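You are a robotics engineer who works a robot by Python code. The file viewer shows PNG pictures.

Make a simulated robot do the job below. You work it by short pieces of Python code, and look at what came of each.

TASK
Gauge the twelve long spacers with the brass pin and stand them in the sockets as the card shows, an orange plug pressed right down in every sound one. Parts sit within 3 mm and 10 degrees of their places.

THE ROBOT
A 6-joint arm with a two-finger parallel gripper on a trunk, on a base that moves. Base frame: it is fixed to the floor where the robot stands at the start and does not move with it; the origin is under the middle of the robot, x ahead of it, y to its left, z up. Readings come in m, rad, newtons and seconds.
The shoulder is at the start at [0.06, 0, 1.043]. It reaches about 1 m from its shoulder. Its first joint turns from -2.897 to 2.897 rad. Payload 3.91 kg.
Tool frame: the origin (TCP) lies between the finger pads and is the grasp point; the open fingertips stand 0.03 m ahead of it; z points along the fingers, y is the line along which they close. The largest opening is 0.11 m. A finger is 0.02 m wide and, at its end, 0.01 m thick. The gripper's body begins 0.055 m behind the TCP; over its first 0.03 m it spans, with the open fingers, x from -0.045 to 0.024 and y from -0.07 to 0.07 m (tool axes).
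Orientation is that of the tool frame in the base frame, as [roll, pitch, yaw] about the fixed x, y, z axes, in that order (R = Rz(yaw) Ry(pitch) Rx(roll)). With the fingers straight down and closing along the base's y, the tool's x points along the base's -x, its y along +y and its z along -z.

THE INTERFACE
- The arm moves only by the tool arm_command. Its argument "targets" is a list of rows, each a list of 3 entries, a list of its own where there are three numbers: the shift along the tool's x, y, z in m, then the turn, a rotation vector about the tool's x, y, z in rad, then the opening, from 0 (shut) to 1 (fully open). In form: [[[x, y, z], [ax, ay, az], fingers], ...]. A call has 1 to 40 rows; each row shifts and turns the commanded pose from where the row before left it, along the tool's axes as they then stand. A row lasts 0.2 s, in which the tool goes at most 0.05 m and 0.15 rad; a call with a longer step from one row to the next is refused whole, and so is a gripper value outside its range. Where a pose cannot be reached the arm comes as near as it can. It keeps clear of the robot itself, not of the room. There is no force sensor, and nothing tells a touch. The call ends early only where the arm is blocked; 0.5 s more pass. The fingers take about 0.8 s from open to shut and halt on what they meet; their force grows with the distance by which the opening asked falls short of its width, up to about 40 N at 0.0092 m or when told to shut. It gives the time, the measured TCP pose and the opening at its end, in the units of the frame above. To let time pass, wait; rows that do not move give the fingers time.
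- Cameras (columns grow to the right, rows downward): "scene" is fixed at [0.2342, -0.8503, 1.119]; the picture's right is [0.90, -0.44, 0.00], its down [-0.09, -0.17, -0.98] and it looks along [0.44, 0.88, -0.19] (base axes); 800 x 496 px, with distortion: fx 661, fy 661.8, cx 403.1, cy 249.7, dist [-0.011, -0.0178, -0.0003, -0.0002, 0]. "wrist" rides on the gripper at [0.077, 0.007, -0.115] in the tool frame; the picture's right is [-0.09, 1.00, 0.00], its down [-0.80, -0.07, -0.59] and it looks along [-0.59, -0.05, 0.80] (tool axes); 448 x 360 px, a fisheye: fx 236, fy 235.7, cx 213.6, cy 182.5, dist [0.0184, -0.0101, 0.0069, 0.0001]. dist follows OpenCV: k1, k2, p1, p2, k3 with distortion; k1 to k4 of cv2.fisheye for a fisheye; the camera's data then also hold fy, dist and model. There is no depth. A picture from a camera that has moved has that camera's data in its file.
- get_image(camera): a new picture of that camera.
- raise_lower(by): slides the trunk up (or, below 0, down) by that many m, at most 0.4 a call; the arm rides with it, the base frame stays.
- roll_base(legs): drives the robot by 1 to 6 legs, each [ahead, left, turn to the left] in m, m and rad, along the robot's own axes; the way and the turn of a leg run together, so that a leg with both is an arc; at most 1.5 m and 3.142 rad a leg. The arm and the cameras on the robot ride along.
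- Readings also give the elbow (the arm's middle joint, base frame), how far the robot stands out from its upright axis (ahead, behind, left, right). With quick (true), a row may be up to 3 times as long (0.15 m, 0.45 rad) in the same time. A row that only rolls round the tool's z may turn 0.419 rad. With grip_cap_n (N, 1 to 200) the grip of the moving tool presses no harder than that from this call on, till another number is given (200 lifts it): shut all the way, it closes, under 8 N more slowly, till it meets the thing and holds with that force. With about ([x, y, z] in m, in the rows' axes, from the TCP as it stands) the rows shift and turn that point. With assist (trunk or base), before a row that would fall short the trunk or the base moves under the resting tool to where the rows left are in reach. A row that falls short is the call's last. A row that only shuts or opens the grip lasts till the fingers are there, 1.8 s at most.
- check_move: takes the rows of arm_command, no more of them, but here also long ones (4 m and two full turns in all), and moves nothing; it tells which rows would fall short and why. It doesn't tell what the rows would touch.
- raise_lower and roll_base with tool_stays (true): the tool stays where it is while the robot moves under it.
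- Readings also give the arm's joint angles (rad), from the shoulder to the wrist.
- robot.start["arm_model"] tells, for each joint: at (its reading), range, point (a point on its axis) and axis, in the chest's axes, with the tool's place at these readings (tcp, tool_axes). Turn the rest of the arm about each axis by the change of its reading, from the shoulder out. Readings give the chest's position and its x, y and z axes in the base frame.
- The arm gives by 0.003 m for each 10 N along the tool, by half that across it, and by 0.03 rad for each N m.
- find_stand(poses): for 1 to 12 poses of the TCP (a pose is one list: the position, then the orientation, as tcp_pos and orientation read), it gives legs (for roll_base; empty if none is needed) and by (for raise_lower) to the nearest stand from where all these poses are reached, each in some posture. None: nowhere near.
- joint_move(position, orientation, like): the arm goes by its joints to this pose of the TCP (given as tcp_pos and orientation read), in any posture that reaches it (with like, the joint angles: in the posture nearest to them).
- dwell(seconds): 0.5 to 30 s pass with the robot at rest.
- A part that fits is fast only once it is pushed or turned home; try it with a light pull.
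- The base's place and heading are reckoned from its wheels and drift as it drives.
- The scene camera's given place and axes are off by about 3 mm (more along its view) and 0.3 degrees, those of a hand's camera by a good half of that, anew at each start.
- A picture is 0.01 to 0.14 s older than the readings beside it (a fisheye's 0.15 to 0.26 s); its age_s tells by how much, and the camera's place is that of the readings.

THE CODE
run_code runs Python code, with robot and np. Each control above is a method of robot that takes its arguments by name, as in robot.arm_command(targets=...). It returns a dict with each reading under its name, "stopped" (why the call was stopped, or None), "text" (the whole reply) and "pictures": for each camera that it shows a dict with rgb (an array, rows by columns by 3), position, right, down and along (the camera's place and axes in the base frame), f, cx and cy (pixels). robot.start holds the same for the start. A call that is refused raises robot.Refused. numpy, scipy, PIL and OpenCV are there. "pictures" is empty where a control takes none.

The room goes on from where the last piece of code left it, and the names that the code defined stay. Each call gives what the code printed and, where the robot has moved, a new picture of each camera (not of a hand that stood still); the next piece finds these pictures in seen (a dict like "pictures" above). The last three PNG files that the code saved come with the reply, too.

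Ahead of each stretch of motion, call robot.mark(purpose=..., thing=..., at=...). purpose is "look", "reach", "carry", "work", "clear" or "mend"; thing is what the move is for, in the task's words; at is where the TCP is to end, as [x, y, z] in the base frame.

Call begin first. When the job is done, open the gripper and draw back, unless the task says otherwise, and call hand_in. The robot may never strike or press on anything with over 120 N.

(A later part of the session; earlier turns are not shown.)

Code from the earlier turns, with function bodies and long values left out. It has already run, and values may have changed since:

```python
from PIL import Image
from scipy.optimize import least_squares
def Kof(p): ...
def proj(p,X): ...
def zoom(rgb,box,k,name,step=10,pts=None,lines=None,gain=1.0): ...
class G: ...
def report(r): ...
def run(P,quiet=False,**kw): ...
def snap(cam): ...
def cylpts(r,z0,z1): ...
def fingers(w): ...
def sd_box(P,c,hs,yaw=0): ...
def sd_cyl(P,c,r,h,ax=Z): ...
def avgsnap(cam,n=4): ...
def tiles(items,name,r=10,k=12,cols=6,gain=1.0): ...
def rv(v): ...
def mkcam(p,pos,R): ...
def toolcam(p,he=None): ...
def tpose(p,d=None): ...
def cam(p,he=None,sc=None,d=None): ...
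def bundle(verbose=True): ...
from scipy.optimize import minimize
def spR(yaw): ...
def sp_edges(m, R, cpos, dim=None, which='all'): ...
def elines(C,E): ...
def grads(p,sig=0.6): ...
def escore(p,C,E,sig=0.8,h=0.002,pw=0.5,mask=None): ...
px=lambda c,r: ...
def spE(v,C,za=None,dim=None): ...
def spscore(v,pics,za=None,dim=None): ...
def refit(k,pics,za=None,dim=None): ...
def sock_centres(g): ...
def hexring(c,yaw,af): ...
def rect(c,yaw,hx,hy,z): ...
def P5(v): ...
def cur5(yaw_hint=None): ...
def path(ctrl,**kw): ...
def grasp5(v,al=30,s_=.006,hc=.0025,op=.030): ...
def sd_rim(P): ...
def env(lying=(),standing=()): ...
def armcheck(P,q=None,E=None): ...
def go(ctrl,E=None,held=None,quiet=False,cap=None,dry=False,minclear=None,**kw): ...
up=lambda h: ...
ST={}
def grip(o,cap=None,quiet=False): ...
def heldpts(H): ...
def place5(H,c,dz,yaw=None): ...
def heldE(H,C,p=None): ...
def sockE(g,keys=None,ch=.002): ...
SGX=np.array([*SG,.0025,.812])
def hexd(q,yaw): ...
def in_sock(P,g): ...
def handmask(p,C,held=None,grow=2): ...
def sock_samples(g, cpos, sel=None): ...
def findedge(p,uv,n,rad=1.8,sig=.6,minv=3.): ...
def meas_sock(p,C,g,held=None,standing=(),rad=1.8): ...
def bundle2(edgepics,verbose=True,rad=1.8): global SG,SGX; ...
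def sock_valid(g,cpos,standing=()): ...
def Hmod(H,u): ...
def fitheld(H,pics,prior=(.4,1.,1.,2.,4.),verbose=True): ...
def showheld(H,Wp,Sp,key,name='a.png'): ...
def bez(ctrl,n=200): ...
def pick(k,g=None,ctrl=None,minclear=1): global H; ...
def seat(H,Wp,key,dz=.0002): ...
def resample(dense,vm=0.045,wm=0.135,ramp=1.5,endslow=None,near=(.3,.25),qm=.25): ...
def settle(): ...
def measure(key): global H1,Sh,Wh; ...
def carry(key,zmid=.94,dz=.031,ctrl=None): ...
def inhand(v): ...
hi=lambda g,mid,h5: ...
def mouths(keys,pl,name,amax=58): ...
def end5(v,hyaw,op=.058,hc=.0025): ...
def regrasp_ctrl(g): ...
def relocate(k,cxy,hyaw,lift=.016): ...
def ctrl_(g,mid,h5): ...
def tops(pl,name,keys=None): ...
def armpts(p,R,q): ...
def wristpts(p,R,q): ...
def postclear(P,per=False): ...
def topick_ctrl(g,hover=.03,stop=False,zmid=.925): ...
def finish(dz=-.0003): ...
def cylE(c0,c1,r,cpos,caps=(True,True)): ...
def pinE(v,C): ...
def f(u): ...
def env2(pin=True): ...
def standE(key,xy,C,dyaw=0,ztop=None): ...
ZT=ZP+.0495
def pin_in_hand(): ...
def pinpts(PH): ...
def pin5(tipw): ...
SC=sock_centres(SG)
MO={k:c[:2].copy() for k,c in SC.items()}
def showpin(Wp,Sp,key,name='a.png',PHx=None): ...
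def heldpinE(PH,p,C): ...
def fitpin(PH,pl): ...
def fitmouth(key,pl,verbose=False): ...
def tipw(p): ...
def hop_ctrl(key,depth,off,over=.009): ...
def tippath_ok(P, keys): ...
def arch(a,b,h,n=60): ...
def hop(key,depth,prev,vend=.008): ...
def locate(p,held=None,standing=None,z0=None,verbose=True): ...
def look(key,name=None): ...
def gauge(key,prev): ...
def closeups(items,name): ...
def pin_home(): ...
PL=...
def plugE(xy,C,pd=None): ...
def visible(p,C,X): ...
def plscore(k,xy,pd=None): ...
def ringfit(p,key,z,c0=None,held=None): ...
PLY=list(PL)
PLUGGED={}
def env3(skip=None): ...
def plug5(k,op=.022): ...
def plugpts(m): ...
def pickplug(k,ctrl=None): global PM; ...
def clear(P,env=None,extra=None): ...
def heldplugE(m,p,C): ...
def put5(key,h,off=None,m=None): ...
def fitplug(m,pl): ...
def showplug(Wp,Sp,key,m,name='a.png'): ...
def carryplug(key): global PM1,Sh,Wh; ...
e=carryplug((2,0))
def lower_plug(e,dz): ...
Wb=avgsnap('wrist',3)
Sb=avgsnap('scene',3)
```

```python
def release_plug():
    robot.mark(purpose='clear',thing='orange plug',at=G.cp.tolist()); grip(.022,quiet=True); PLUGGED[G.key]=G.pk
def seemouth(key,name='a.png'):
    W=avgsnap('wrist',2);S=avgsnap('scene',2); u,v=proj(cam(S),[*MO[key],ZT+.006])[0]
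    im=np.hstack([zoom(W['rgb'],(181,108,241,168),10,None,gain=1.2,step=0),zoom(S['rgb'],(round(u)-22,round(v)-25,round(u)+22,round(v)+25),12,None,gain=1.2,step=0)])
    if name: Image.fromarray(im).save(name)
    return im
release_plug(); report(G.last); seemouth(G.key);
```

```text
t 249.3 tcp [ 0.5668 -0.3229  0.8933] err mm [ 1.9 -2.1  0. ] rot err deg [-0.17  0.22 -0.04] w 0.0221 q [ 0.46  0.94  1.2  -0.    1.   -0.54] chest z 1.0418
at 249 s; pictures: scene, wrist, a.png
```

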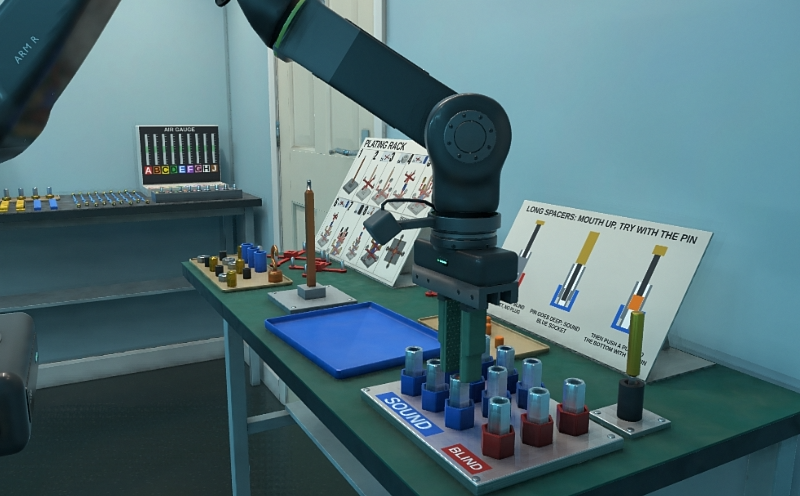

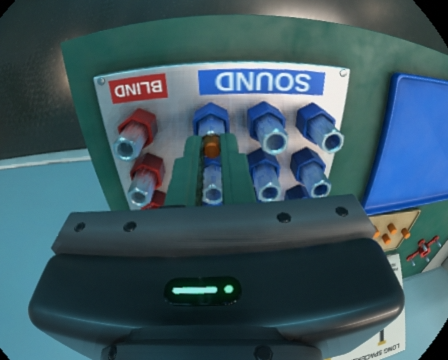

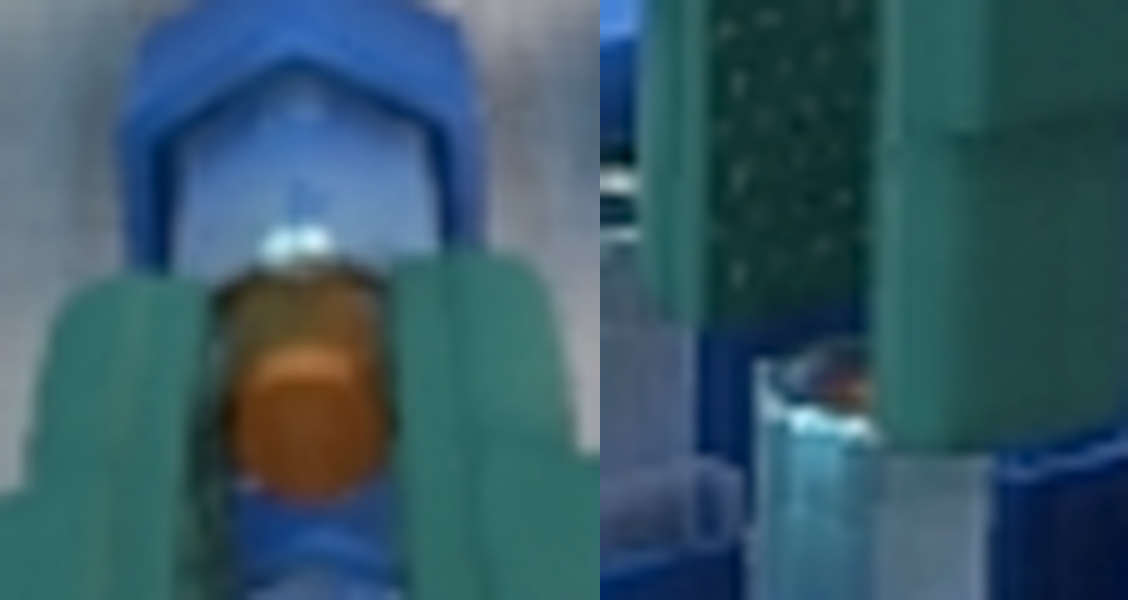

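```python
print(PL, PLY)
pickplug(8)
Sx=avgsnap('scene',3); u,v=proj(cam(Sx),[*MO[(2,0)],ZT])[0]
zoom(Sx['rgb'],(round(u)-60,round(v)-45,round(u)+60,round(v)+35),8,'b.png',gain=1.2,step=0)
e=carryplug((2,1))
```

```text
{1: array([0.7425, 0.0088]), 2: array([ 0.7261, -0.0362]), 3: array([ 0.7511, -0.0339]), 4: array([ 0.7767, -0.0507]), 5: array([ 0.728 , -0.0734]), 6: array([ 0.7575, -0.0806]), 7: array([ 0.7164, -0.1061]), 8: array([ 0.7405, -0.1369]), 9: array([ 0.7807, -0.1475])} [1, 2, 3, 4, 5, 6, 7, 8]
t 253.3 tcp [ 0.7401 -0.1379  0.8433] err mm [-0.2 -1.6  1. ] rot err deg [-0.32 -0.03 -0.1 ] w 0.011 q [ 0.1   1.2   0.8  -0.    1.13 -0.19] chest z 1.0432 
t 256.5 tcp [ 0.6127 -0.3231  0.9051] err mm [ 1.6 -3.4 -0.2] rot err deg [-0.21 -0.02 -0.1 ] w 0.011 q [ 0.43  1.    1.04 -0.    1.1  -0.51] chest z 1.0431 
pose offset [ -0.13   0.68  -0.48 -23.99  -1.73  -7.07] n 155 rms 0.63
plug in hand [-1.85 -0.36  1.09]
plug bottom - mouth [1.62 0.12 4.44]
at 257 s; pictures: scene, wrist, b.png, a.png
```

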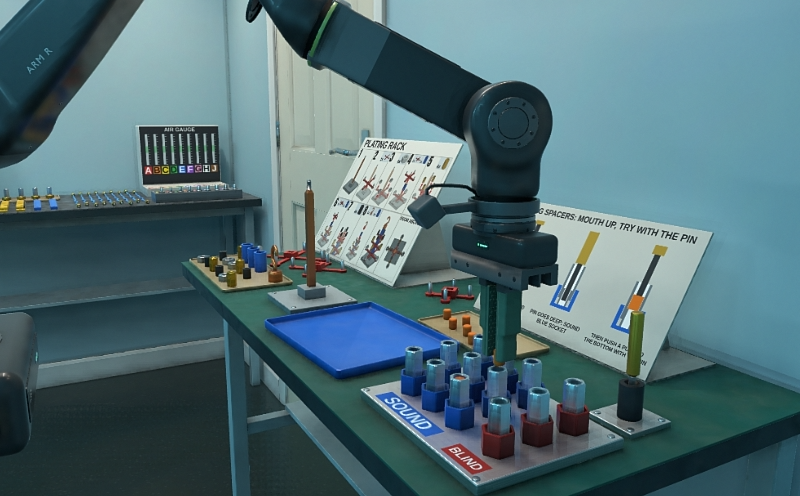

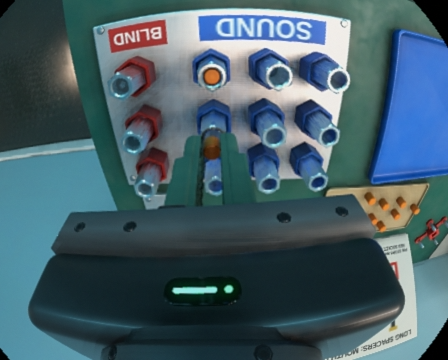

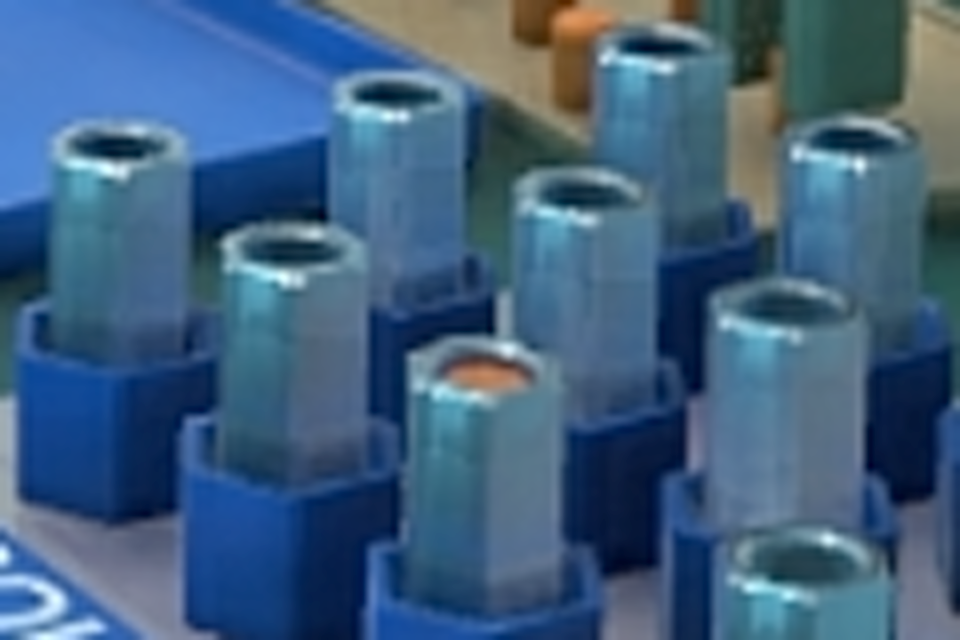

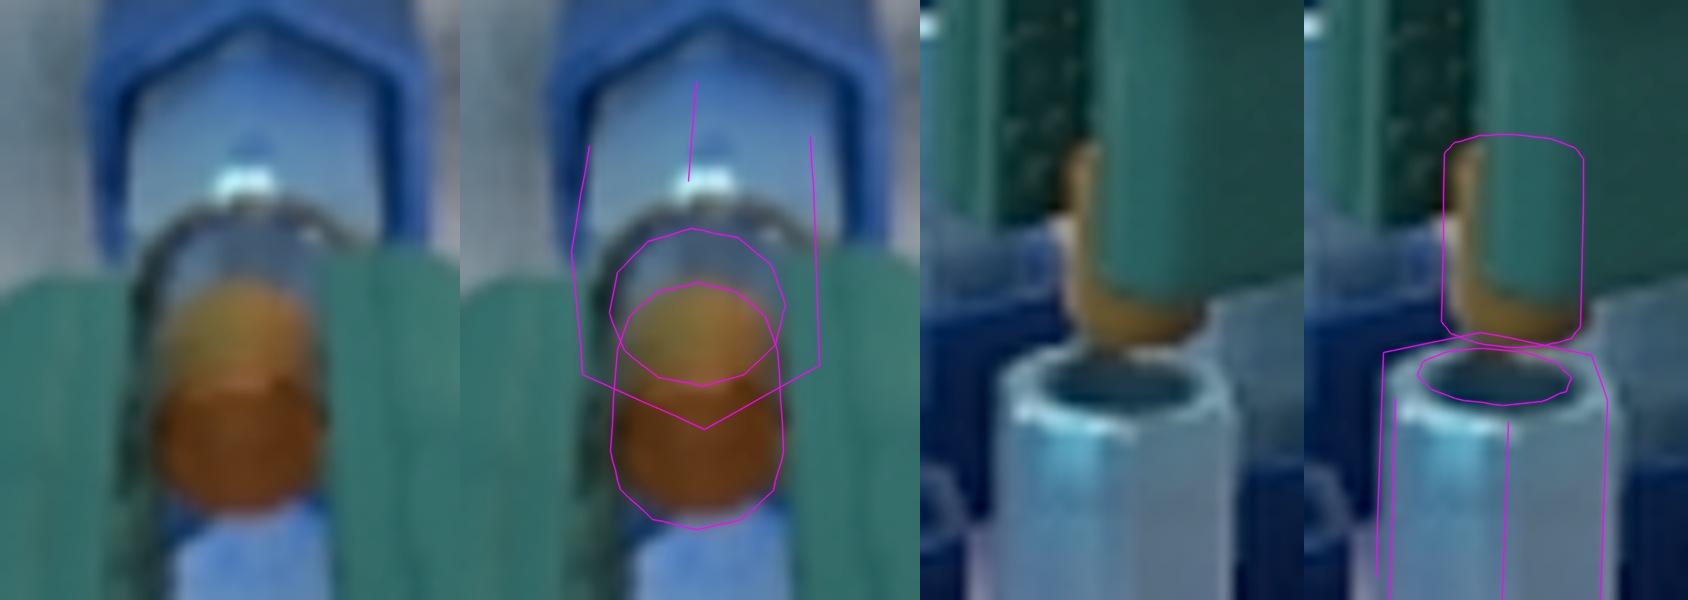

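```python
Wh2=avgsnap('wrist',4); locate(Wh2,plugpts(PM))
print(np.abs(Wh2['rgb'].astype(float)-Wh['rgb']).mean())
A=sock_samples(SGX,None)[0]
ims=[]
for d in (np.r_[0.0003,-.001,0,-.004,0,0],Wh2['d']):
    C=cam(Wh2,d=d)
    L=sum([elines(C,standE(k,MO[k],C)) for k in MO],[])
    im=zoom(Wh2['rgb'],(95,30,365,210),6,None,lines=L,gain=1.2,step=0); ims.append(im)
Image.fromarray(ims[0]).save('a.png');Image.fromarray(ims[1]).save('b.png')
```

```text
pose offset [ -0.14   0.8   -0.44 -24.97  -1.59  -7.54] n 158 rms 0.63
2.453939318783069
at 257 s; pictures: a.png, b.png
```

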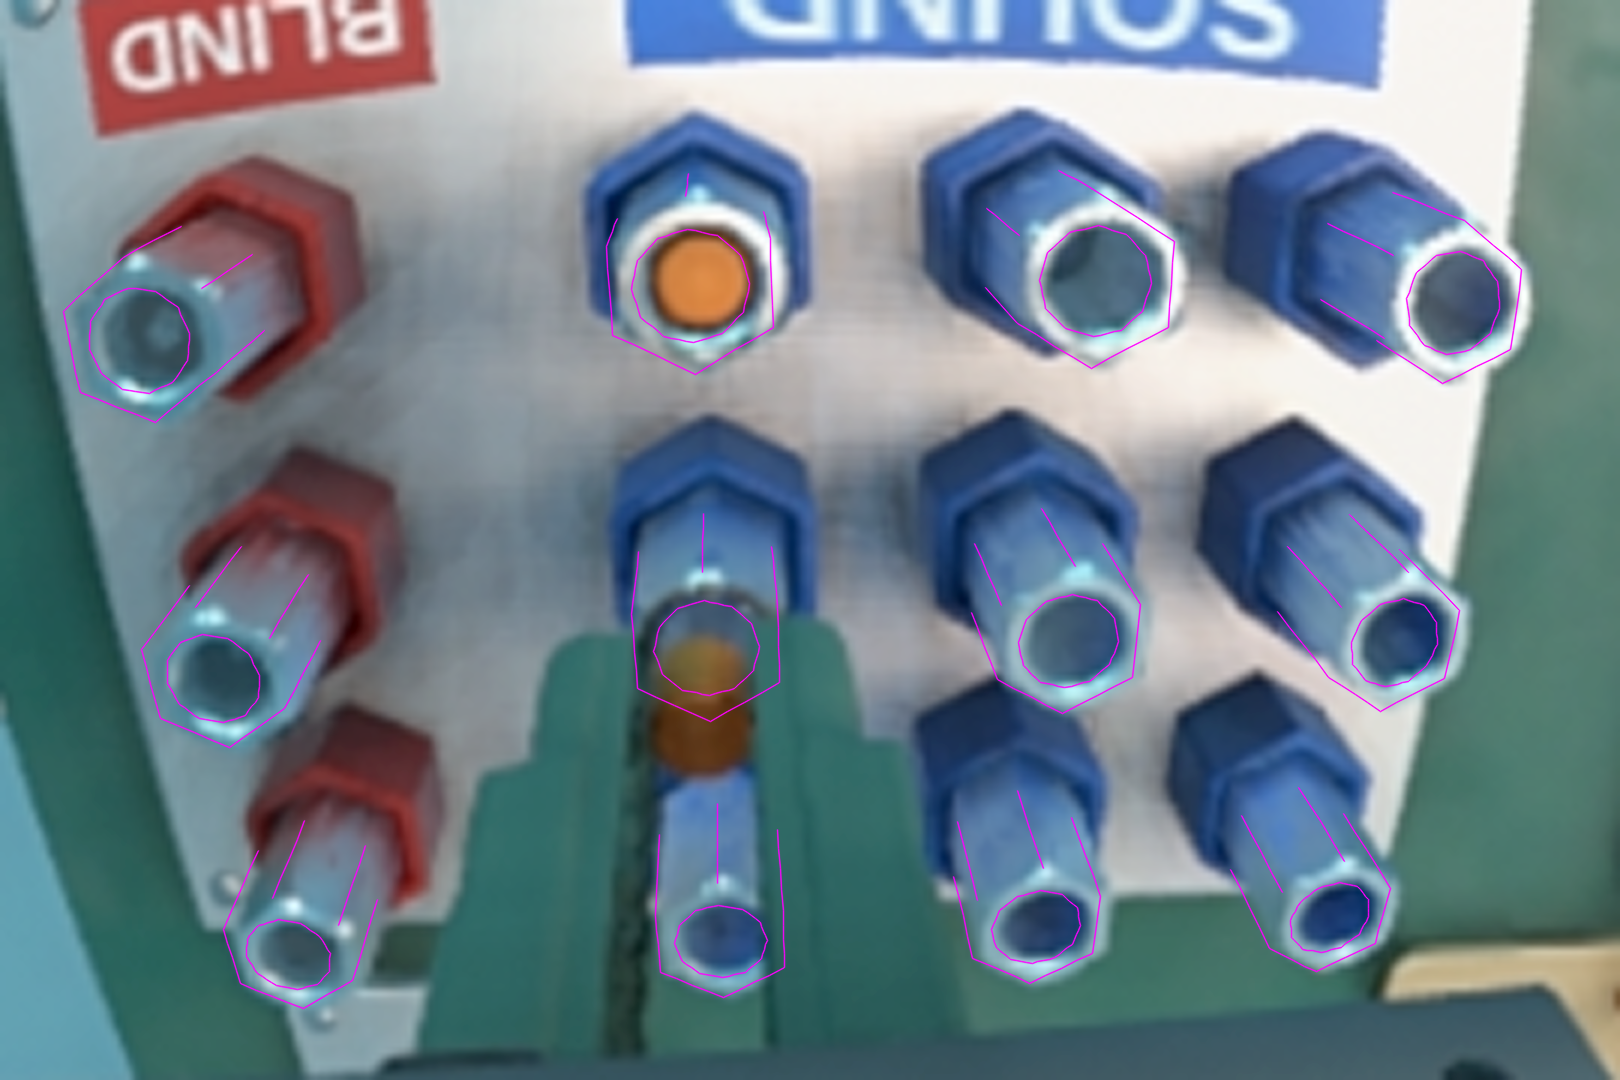

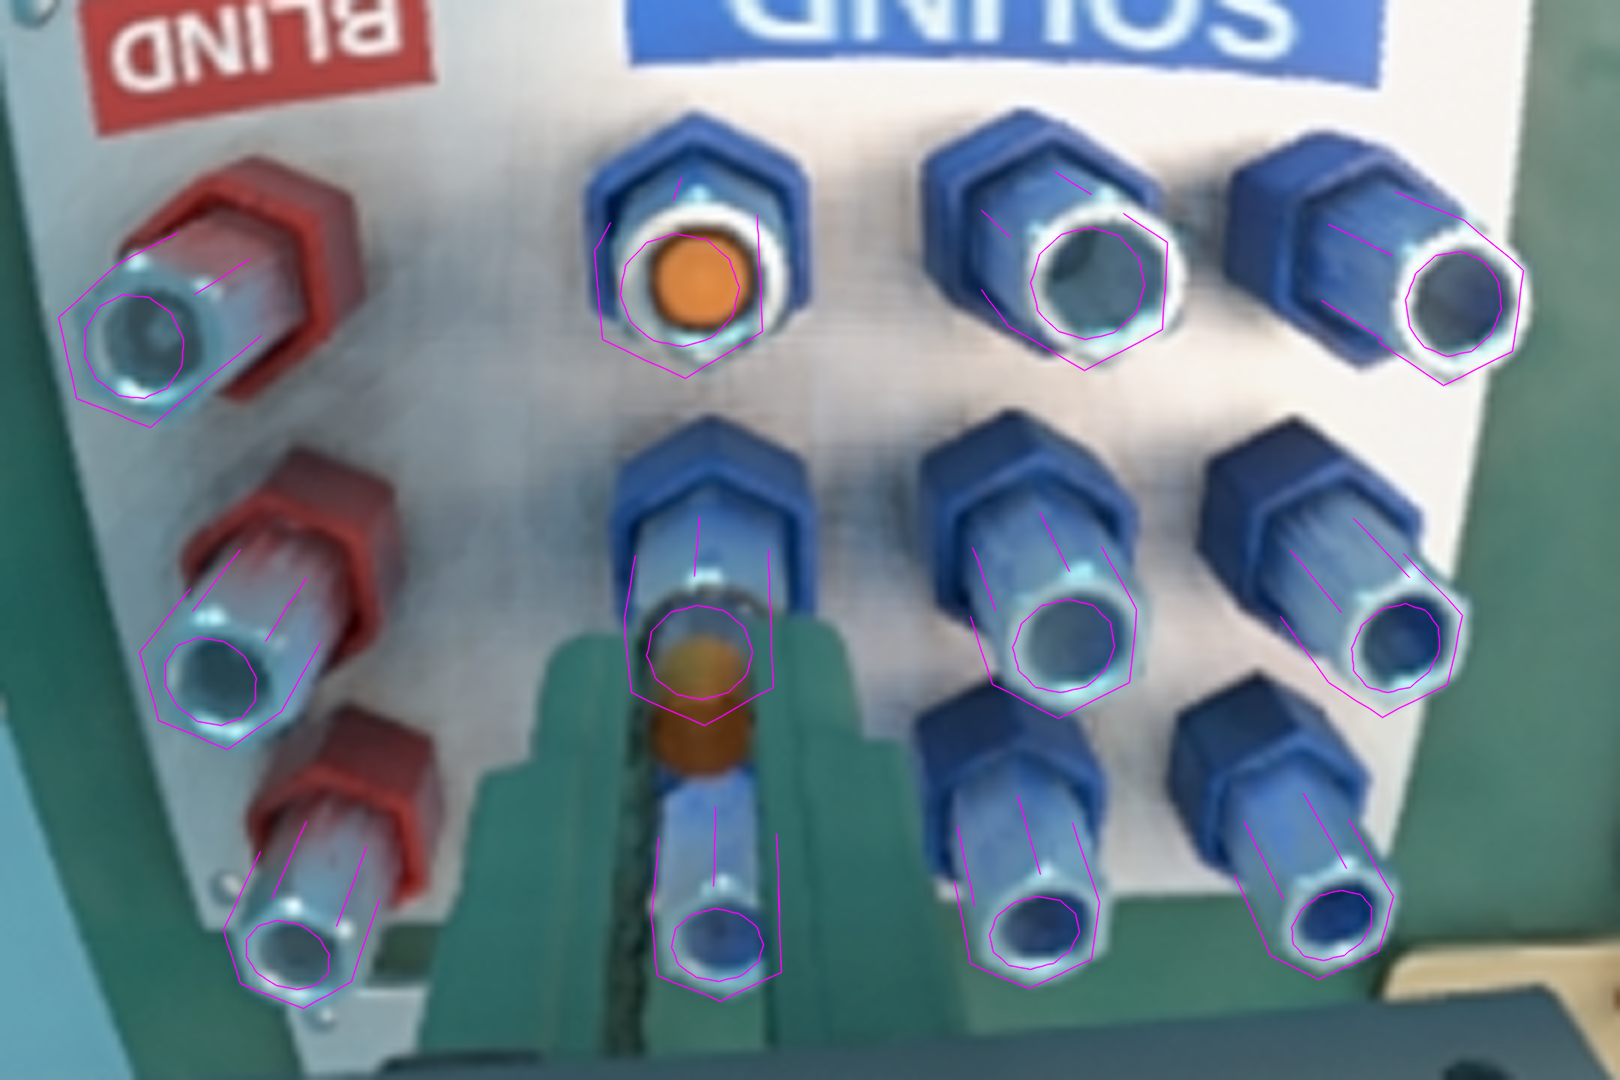

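```python
def mouthsE(C,keys=None):
    return [x for k in (keys or MO) for x in standE(k,MO[k],C) if x[2] in('mouth','bore')]
def locate2(p,held=None,z0=0,verbose=True):
    d0=np.array([.0004,-.0012,z0,-.003,0,0]); sg=np.array([.001,.001,.0008,.002,.002,.002])
    C=cam(p,d=d0); mk=1.-handmask(p,C,held,2); E=mouthsE(C)
    def f(u):
        a,b=escore(p,cam(p,d=d0+u*sg),E,mask=mk,h=.0015); return -a/b+.03*np.sum(u**2)
    best=min([np.r_[i,j,0,0,0,0] for i in(-1,0,1) for j in(-1,0,1)],key=f)
    o=minimize(f,best,method='Nelder-Mead',options=dict(initial_simplex=best+np.vstack([np.zeros(6),np.eye(6)*.5]),xatol=.02,fatol=1e-4,maxfev=900))
    p['d']=d0+o.x*sg
    if verbose: print('pose offset',np.round(p['d']*1000,2),'score',round(-o.fun,2))
import time; t0=time.time()
locate2(Wh2,plugpts(PM)); print(time.time()-t0)
C=cam(Wh2); zoom(Wh2['rgb'],(95,30,365,210),6,'b.png',lines=elines(C,mouthsE(C)),gain=1.2,step=0)
Sh['d']=Wh2['d']; PM1=fitplug(PM,[Wh2,Sh]); tp,tR=tpose(Wh2); e=tp+tR@PM1-[*MO[G.key],ZT]; print(e*1000); showplug(Wh2,Sh,G.key,PM1);
```

```text
pose offset [ 0.67 -2.56 -0.06 -3.56  0.24 -0.37] score 5.73
1.5654017925262451
plug in hand [-0.51 -0.08  0.13]
[ 0.9836 -2.1265  5.8181]
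at 257 s; pictures: b.png, a.png
```

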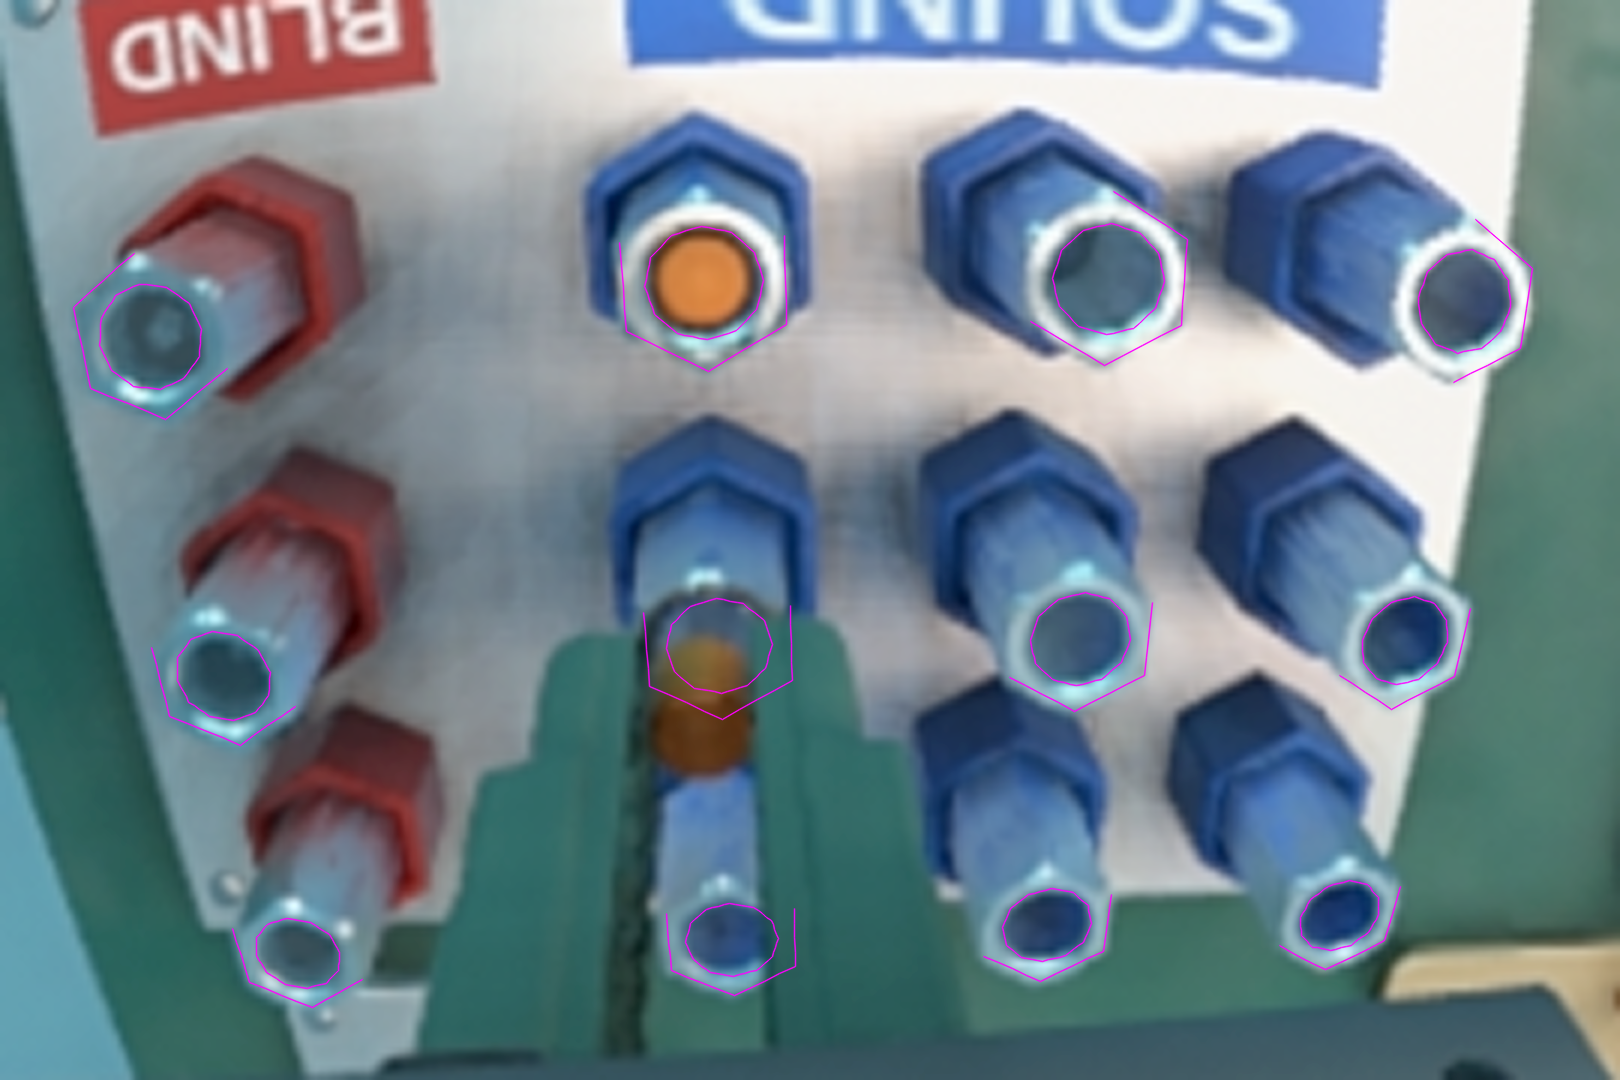

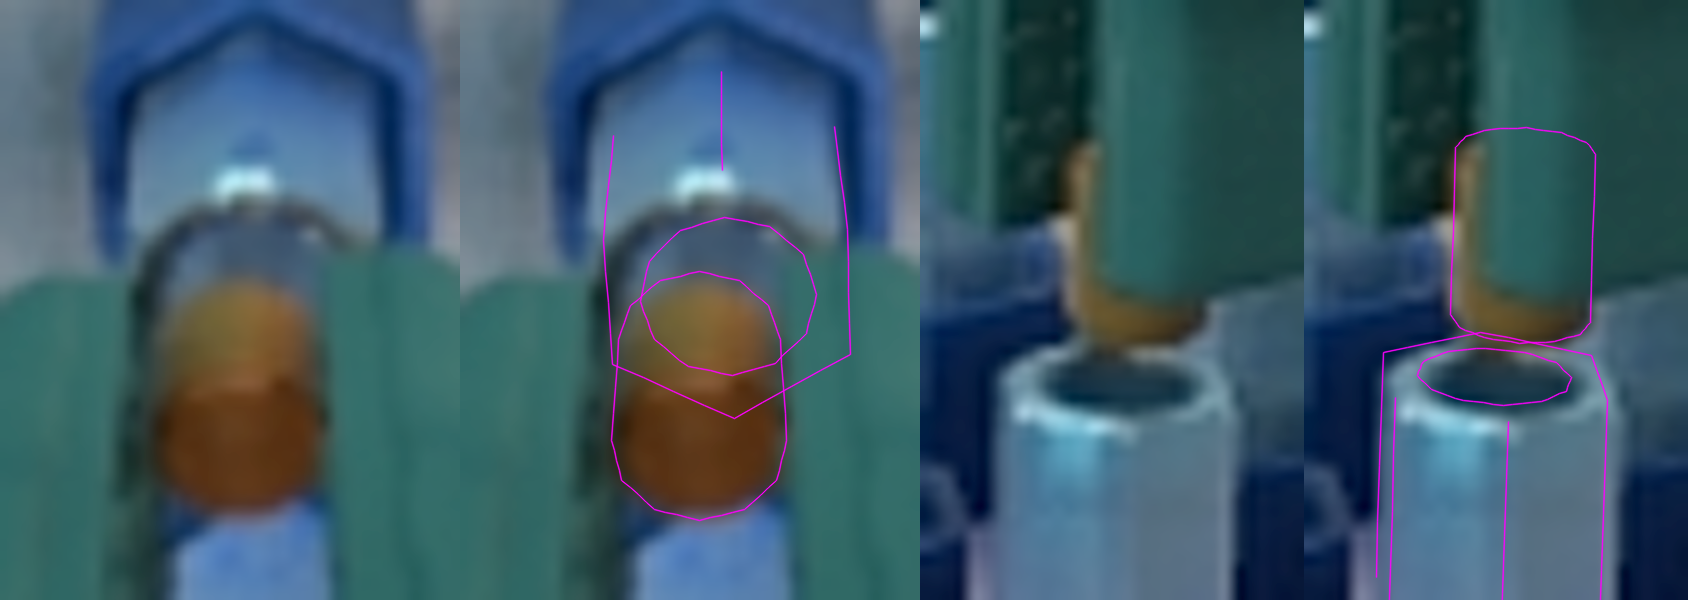

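```python
def locate3(p,held=None,z0=0,verbose=True):
    locate2(p,held,z0,False)
    d0=np.array([.0004,-.0012,z0,-.003,0,0]); sg=np.array([.001,.001,.0008,.002,.002,.002]); A=sock_samples(SGX,None)[0]
    for rad in(1.6,1.2):
        idx,q,n=meas_sock(p,cam(p),SGX,held,list(ST),rad)
        def f(d):
            r=np.einsum('ij,ij->i',proj(cam(p,d=d),A[idx])-q,n)/.7; r=np.sign(r)*1.5*np.sqrt(2*(np.sqrt(1+(r/1.5)**2)-1))
            return np.r_[r,(d-d0)/sg]
        o=least_squares(f,p['d'],x_scale=.001); p['d']=o.x
    if verbose: print('pose offset',np.round(o.x*1000,2),'n',len(idx),'rms',round(o.fun[:-6].std()*.7,2))
def fitmouth(key,pl,held=None,verbose=True):
    CC=[cam(p) for p in pl]; ms=[1.-handmask(p,C,held,1) for p,C in zip(pl,CC)]
    def f(u):
        t=0
        for p,C,k in zip(pl,CC,ms):
            a,b=escore(p,C,standE(key,np.array(MO[key])+u*.001,C),mask=k,h=.001); t+=a/max(b,20)
        return -t+.05*np.sum(u**2)
    o=minimize(f,np.zeros(2),method='Nelder-Mead',options=dict(initial_simplex=np.vstack([np.zeros(2),np.eye(2)*.5]),xatol=.03,fatol=1e-4))
    if verbose: print(key,'mouth shift',np.round(o.x,2),'off socket',np.round((np.array(MO[key])+o.x*.001-SC[key][:2])*1000,2))
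    return np.array(MO[key])+o.x*.001
locate3(Wh2,plugpts(PM)); Sh['d']=Wh2['d']
for k in MO:
    fitmouth(k,[Wh2],plugpts(PM)); fitmouth(k,[Wh2,Sh],plugpts(PM))
PM1=fitplug(PM,[Wh2,Sh]); tp,tR=tpose(Wh2); e=tp+tR@PM1-[*MO[G.key],ZT]; print(e*1000); showplug(Wh2,Sh,G.key,PM1);
C=cam(Wh2); zoom(Wh2['rgb'],(95,30,365,210),6,'b.png',lines=elines(C,mouthsE(C)),gain=1.2,step=0);
```

```text
pose offset [ 0.4  -2.32  0.29 -5.15  1.06 -0.14] n 204 rms 0.31
(0, 0) mouth shift [-0.4   0.27] off socket [-0.8   0.27]
(0, 0) mouth shift [ 0.17 -0.06] off socket [-0.23 -0.06]
(0, 1) mouth shift [-0.58  0.49] off socket [-0.38  0.29]
(0, 1) mouth shift [-0.65  0.37] off socket [-0.45  0.17]
(0, 2) mouth shift [-0.04  0.39] off socket [ 0.06 -0.01]
(0, 2) mouth shift [-0.32  0.37] off socket [-0.22 -0.03]
(1, 0) mouth shift [-0.59 -0.27] off socket [-0.69  0.03]
(1, 0) mouth shift [-0.06 -0.02] off socket [-0.16  0.28]
(1, 1) mouth shift [-0.13 -0.22] off socket [-0.03 -0.22]
(1, 1) mouth shift [-0.11 -0.47] off socket [-0.01 -0.47]
(1, 2) mouth shift [0.13 0.2 ] off socket [-0.27 -0.3 ]
(1, 2) mouth shift [ 0.13 -0.05] off socket [-0.27 -0.55]
(2, 0) mouth shift [-0.95 -0.12] off socket [-0.95  0.48]
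(2, 0) mouth shift [-0.75 -0.24] off socket [-0.75  0.36]
(2, 1) mouth shift [-2.2  -0.59] off socket [-2.5  -0.39]
(2, 1) mouth shift [-0.24 -1.05] off socket [-0.54 -0.85]
(2, 2) mouth shift [-0.32 -0.42] off socket [-0.32 -0.42]
(2, 2) mouth shift [-0.22 -0.42] off socket [-0.22 -0.42]
(3, 0) mouth shift [-0.04  0.55] off socket [-0.24  0.35]
(3, 0) mouth shift [0.11 0.41] off socket [-0.09  0.22]
(3, 1) mouth shift [0.29 0.42] off socket [-0.16  0.2 ]
(3, 1) mouth shift [ 0.49 -0.21] off socket [ 0.05 -0.43]
(3, 2) mouth shift [0.34 0.28] off socket [-0.07  0.36]
(3, 2) mouth shift [0.37 0.01] off socket [-0.05  0.1 ]
plug in hand [-0.51 -0.06  0.5 ]
[ 0.6745 -1.9369  5.7938]
at 257 s; pictures: a.png, b.png
```

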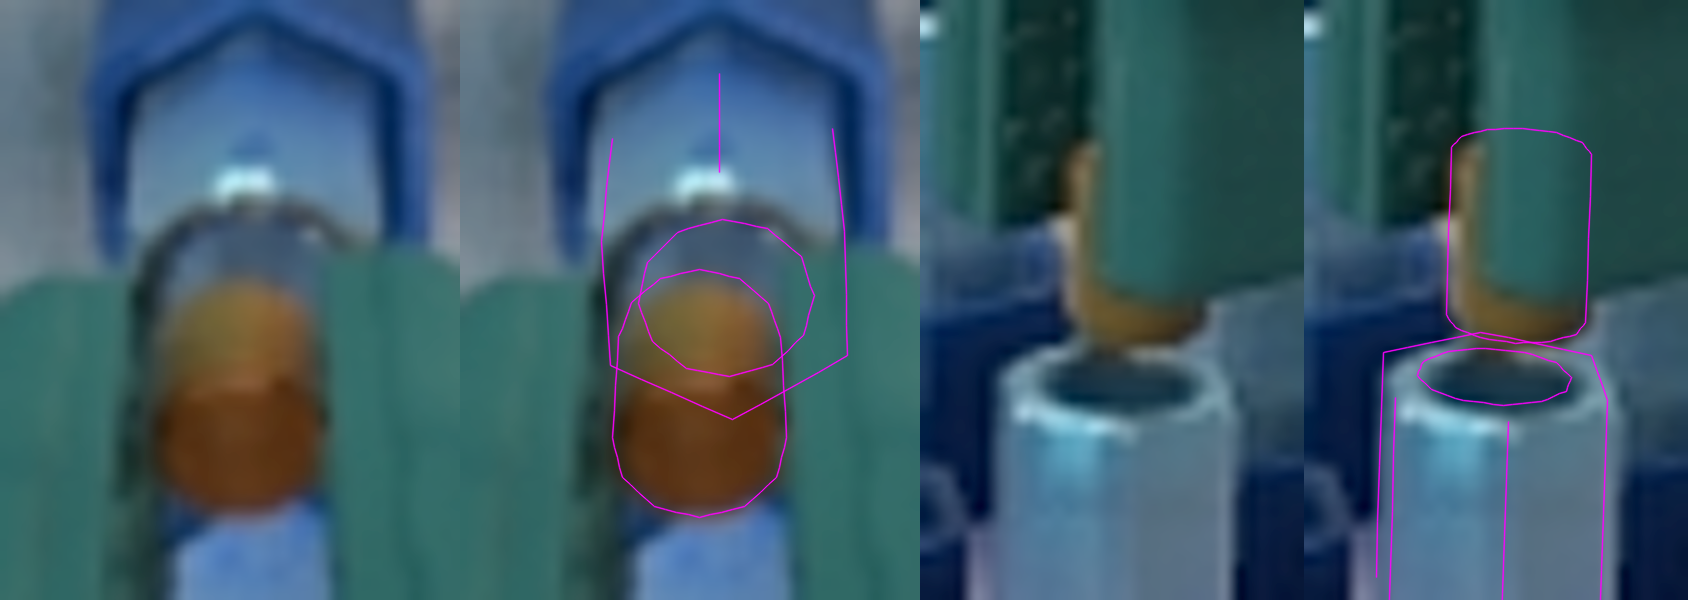

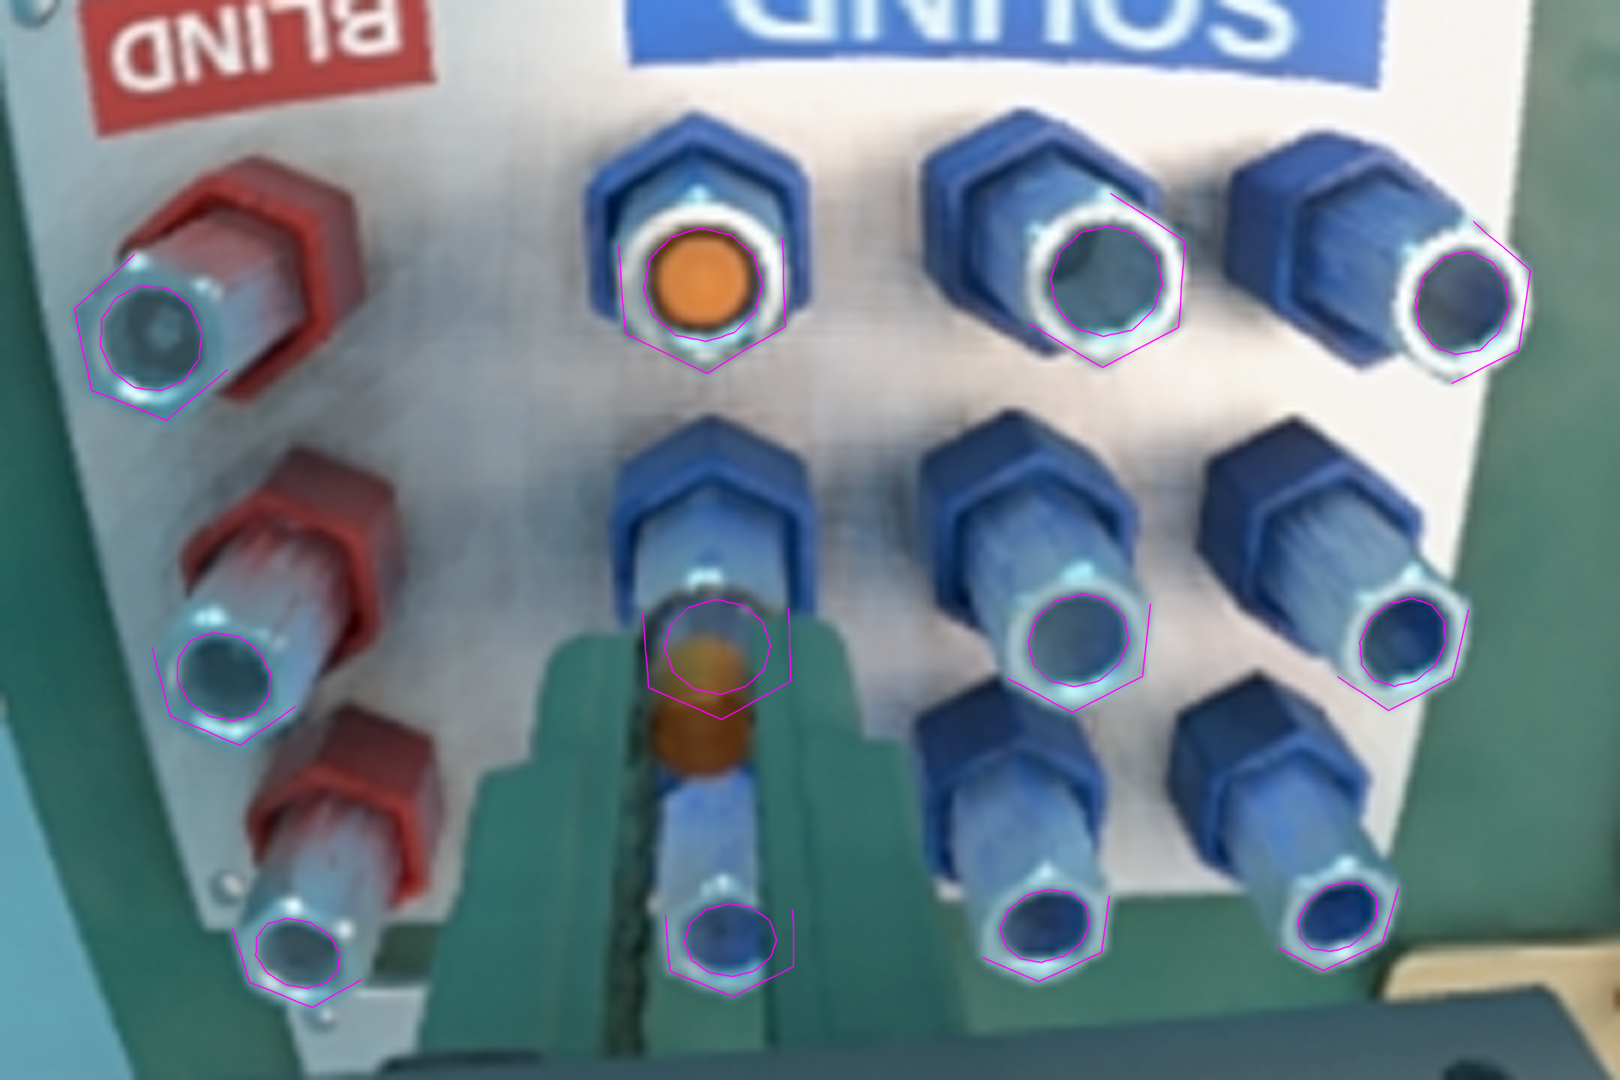

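```python
MO[(2,1)]=fitmouth((2,1),[Wh2,Sh],plugpts(PM))
for k in [(2,2),(1,1),(0,1),(0,2),(2,0),(1,0),(1,2),(0,0)]:
    MO[k]=(fitmouth(k,[Wh2,Sh],plugpts(PM),False)+fitmouth(k,[Wh2],plugpts(PM),False)+np.array(MO[k]))/3
e=tp+tR@PM1-[*MO[G.key],ZT]; print(e*1000)
POFF2=np.array([.0006,-.0013,0])
def carryplug(key):
    global Wh,Sh,PM1
    c=cur5(); h=put5(key,.006,POFF2); a=c.copy(); a[2]=h[2]+.005; mid=(c+h)/2; mid[2]=h[2]+.03; E=env3(); E.pop('ptray')
    robot.mark(purpose='carry',thing='orange plug into a sound spacer',at=P5(put5(key,-.006,POFF2))[0].tolist())
    go([c+up(.04),a+up(.02),mid,h+up(.028),h+up(.012),h],E,plugpts(PM),minclear=2,quiet=True,near=(.3,.2)); settle(); report(G.last)
    Wh=avgsnap('wrist',3);Sh=avgsnap('scene',3); locate3(Wh,plugpts(PM)); Sh['d']=Wh['d']; PM1=fitplug(PM,[Wh,Sh]); G.key=key
    fitmouth(key,[Wh,Sh],plugpts(PM))
    tp,tR=tpose(Wh); e=tp+tR@PM1-[*MO[key],ZT]; print('plug bottom - mouth',np.round(e*1000,2)); showplug(Wh,Sh,key,PM1); return e
def insert_plug(e):
    lower_plug(e,.012); sh=G.last['tcp_pos'][2]-G.cp[2]
    S=avgsnap('scene',1); W=avgsnap('wrist',1); u,v=proj(cam(S),[*MO[G.key],ZT+.006])[0]
    zoom(S['rgb'],(round(u)-22,round(v)-25,round(u)+22,round(v)+25),12,'c.png',gain=1.2,step=0)
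    assert sh<.0012,sh
    release_plug()
insert_plug(e); seemouth(G.key);
```

```text
(2, 1) mouth shift [-0.24 -1.05] off socket [-0.54 -0.85]
[ 0.9098 -0.8822  5.7938]
t 257.7 tcp [ 0.6084 -0.3213  0.8944] err mm [-1.8 -2.5  1.1] rot err deg [-0.21 -0.02 -0.1 ] w 0.011 q [ 0.42  1.01  1.06 -0.    1.07 -0.51] chest z 1.0431
at 259 s; pictures: scene, wrist, c.png, a.png
```

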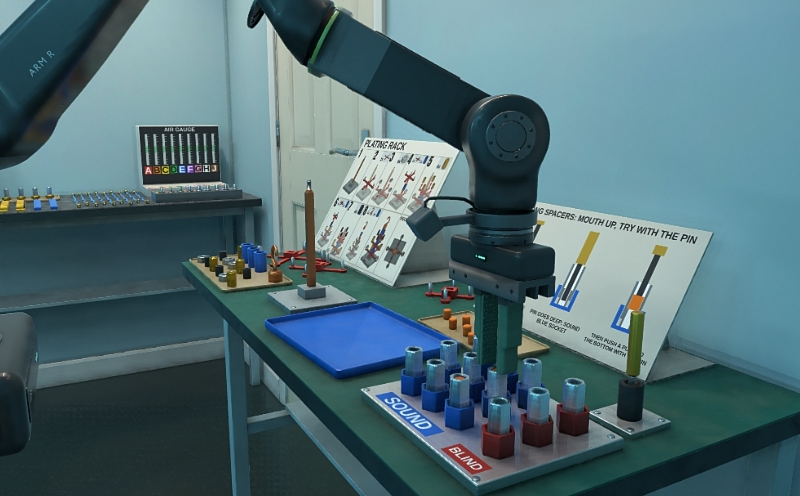

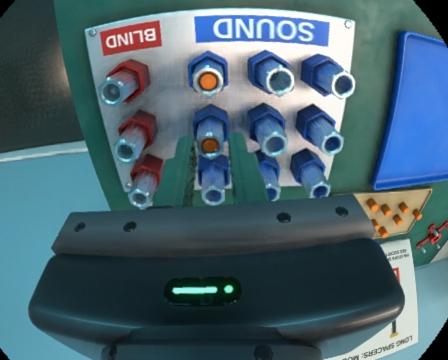

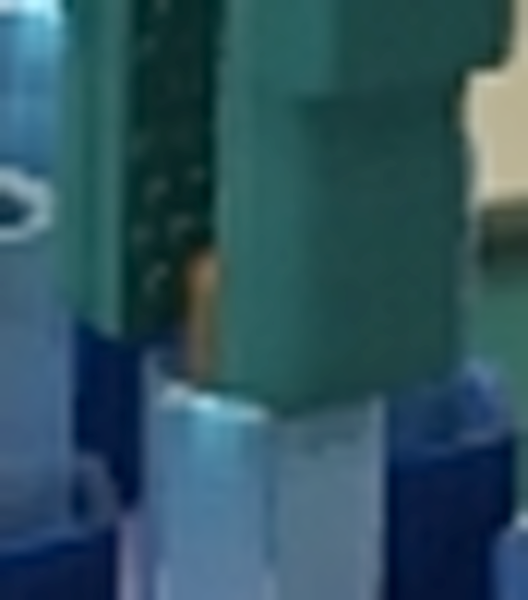

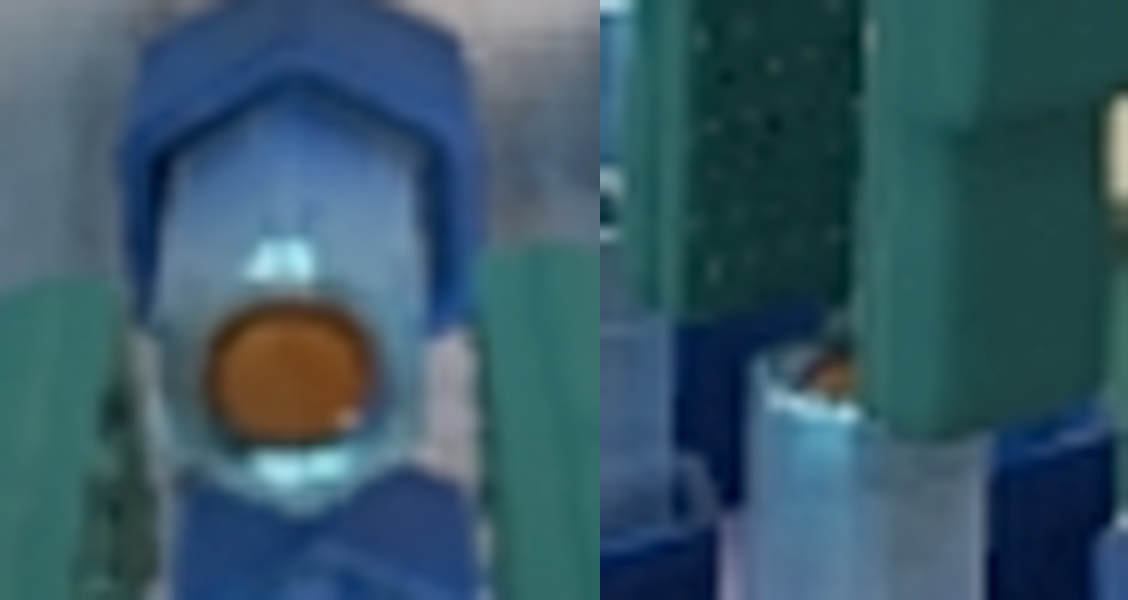

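```python
report(G.last)
pickplug(7); e=carryplug((2,2))
```

```text
t 258.7 tcp [ 0.611  -0.3209  0.8931] err mm [ 0.8 -2.1 -0.2] rot err deg [-0.21 -0.02 -0.1 ] w 0.0222 q [ 0.42  1.01  1.05 -0.    1.08 -0.51] chest z 1.0431 
t 262.8 tcp [ 0.7149 -0.1086  0.8414] err mm [-1.3 -3.1 -0.9] rot err deg [-0.22  0.21 -0.04] w 0.0105 q [ 0.06  1.14  0.94 -0.    1.06 -0.15] chest z 1.0417 
Traceback (most recent call last):
  File "code95", line 2, in <module>
    pickplug(7); e=carryplug((2,2))
    ~~~~~~~~^^^
  File "code82", line 21, in pickplug
    PM=np.array([0,.0003,.03+.0083]); assert .0105<G.last['width']<.0135
                                             ^^^^^^^^^^^^^^^^^^^^^^^^^^^
AssertionError
at 263 s; pictures: scene, wrist
```

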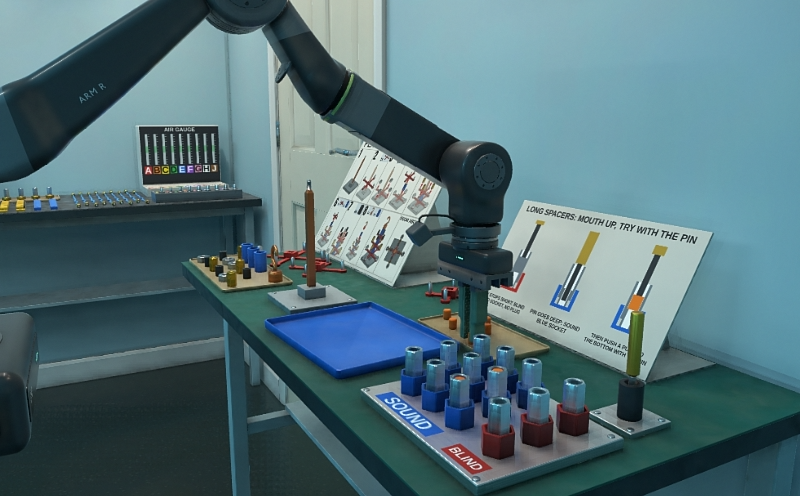

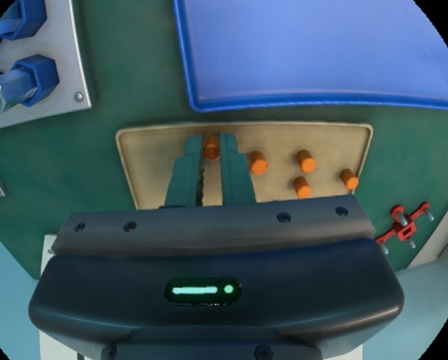

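```python
W=avgsnap('wrist',3); S=avgsnap('scene',3); u,v=proj(cam(S),[*PL[7],.815])[0]
W['d']=np.zeros(6)
im=np.hstack([zoom(W['rgb'],(181,108,241,168),10,None,gain=1.2,step=0),zoom(W['rgb'],(181,108,241,168),10,None,lines=elines(cam(W),heldplugE(PM,W,cam(W))),gain=1.2,step=0),zoom(S['rgb'],(round(u)-22,round(v)-25,round(u)+22,round(v)+25),12,None,gain=1.2,step=0)])
Image.fromarray(im).save('a.png'); print(G.last['width'],PLY,G.pk)
```

```text
0.0105 [1, 2, 3, 4, 5, 6] 7
at 263 s; pictures: a.png
```

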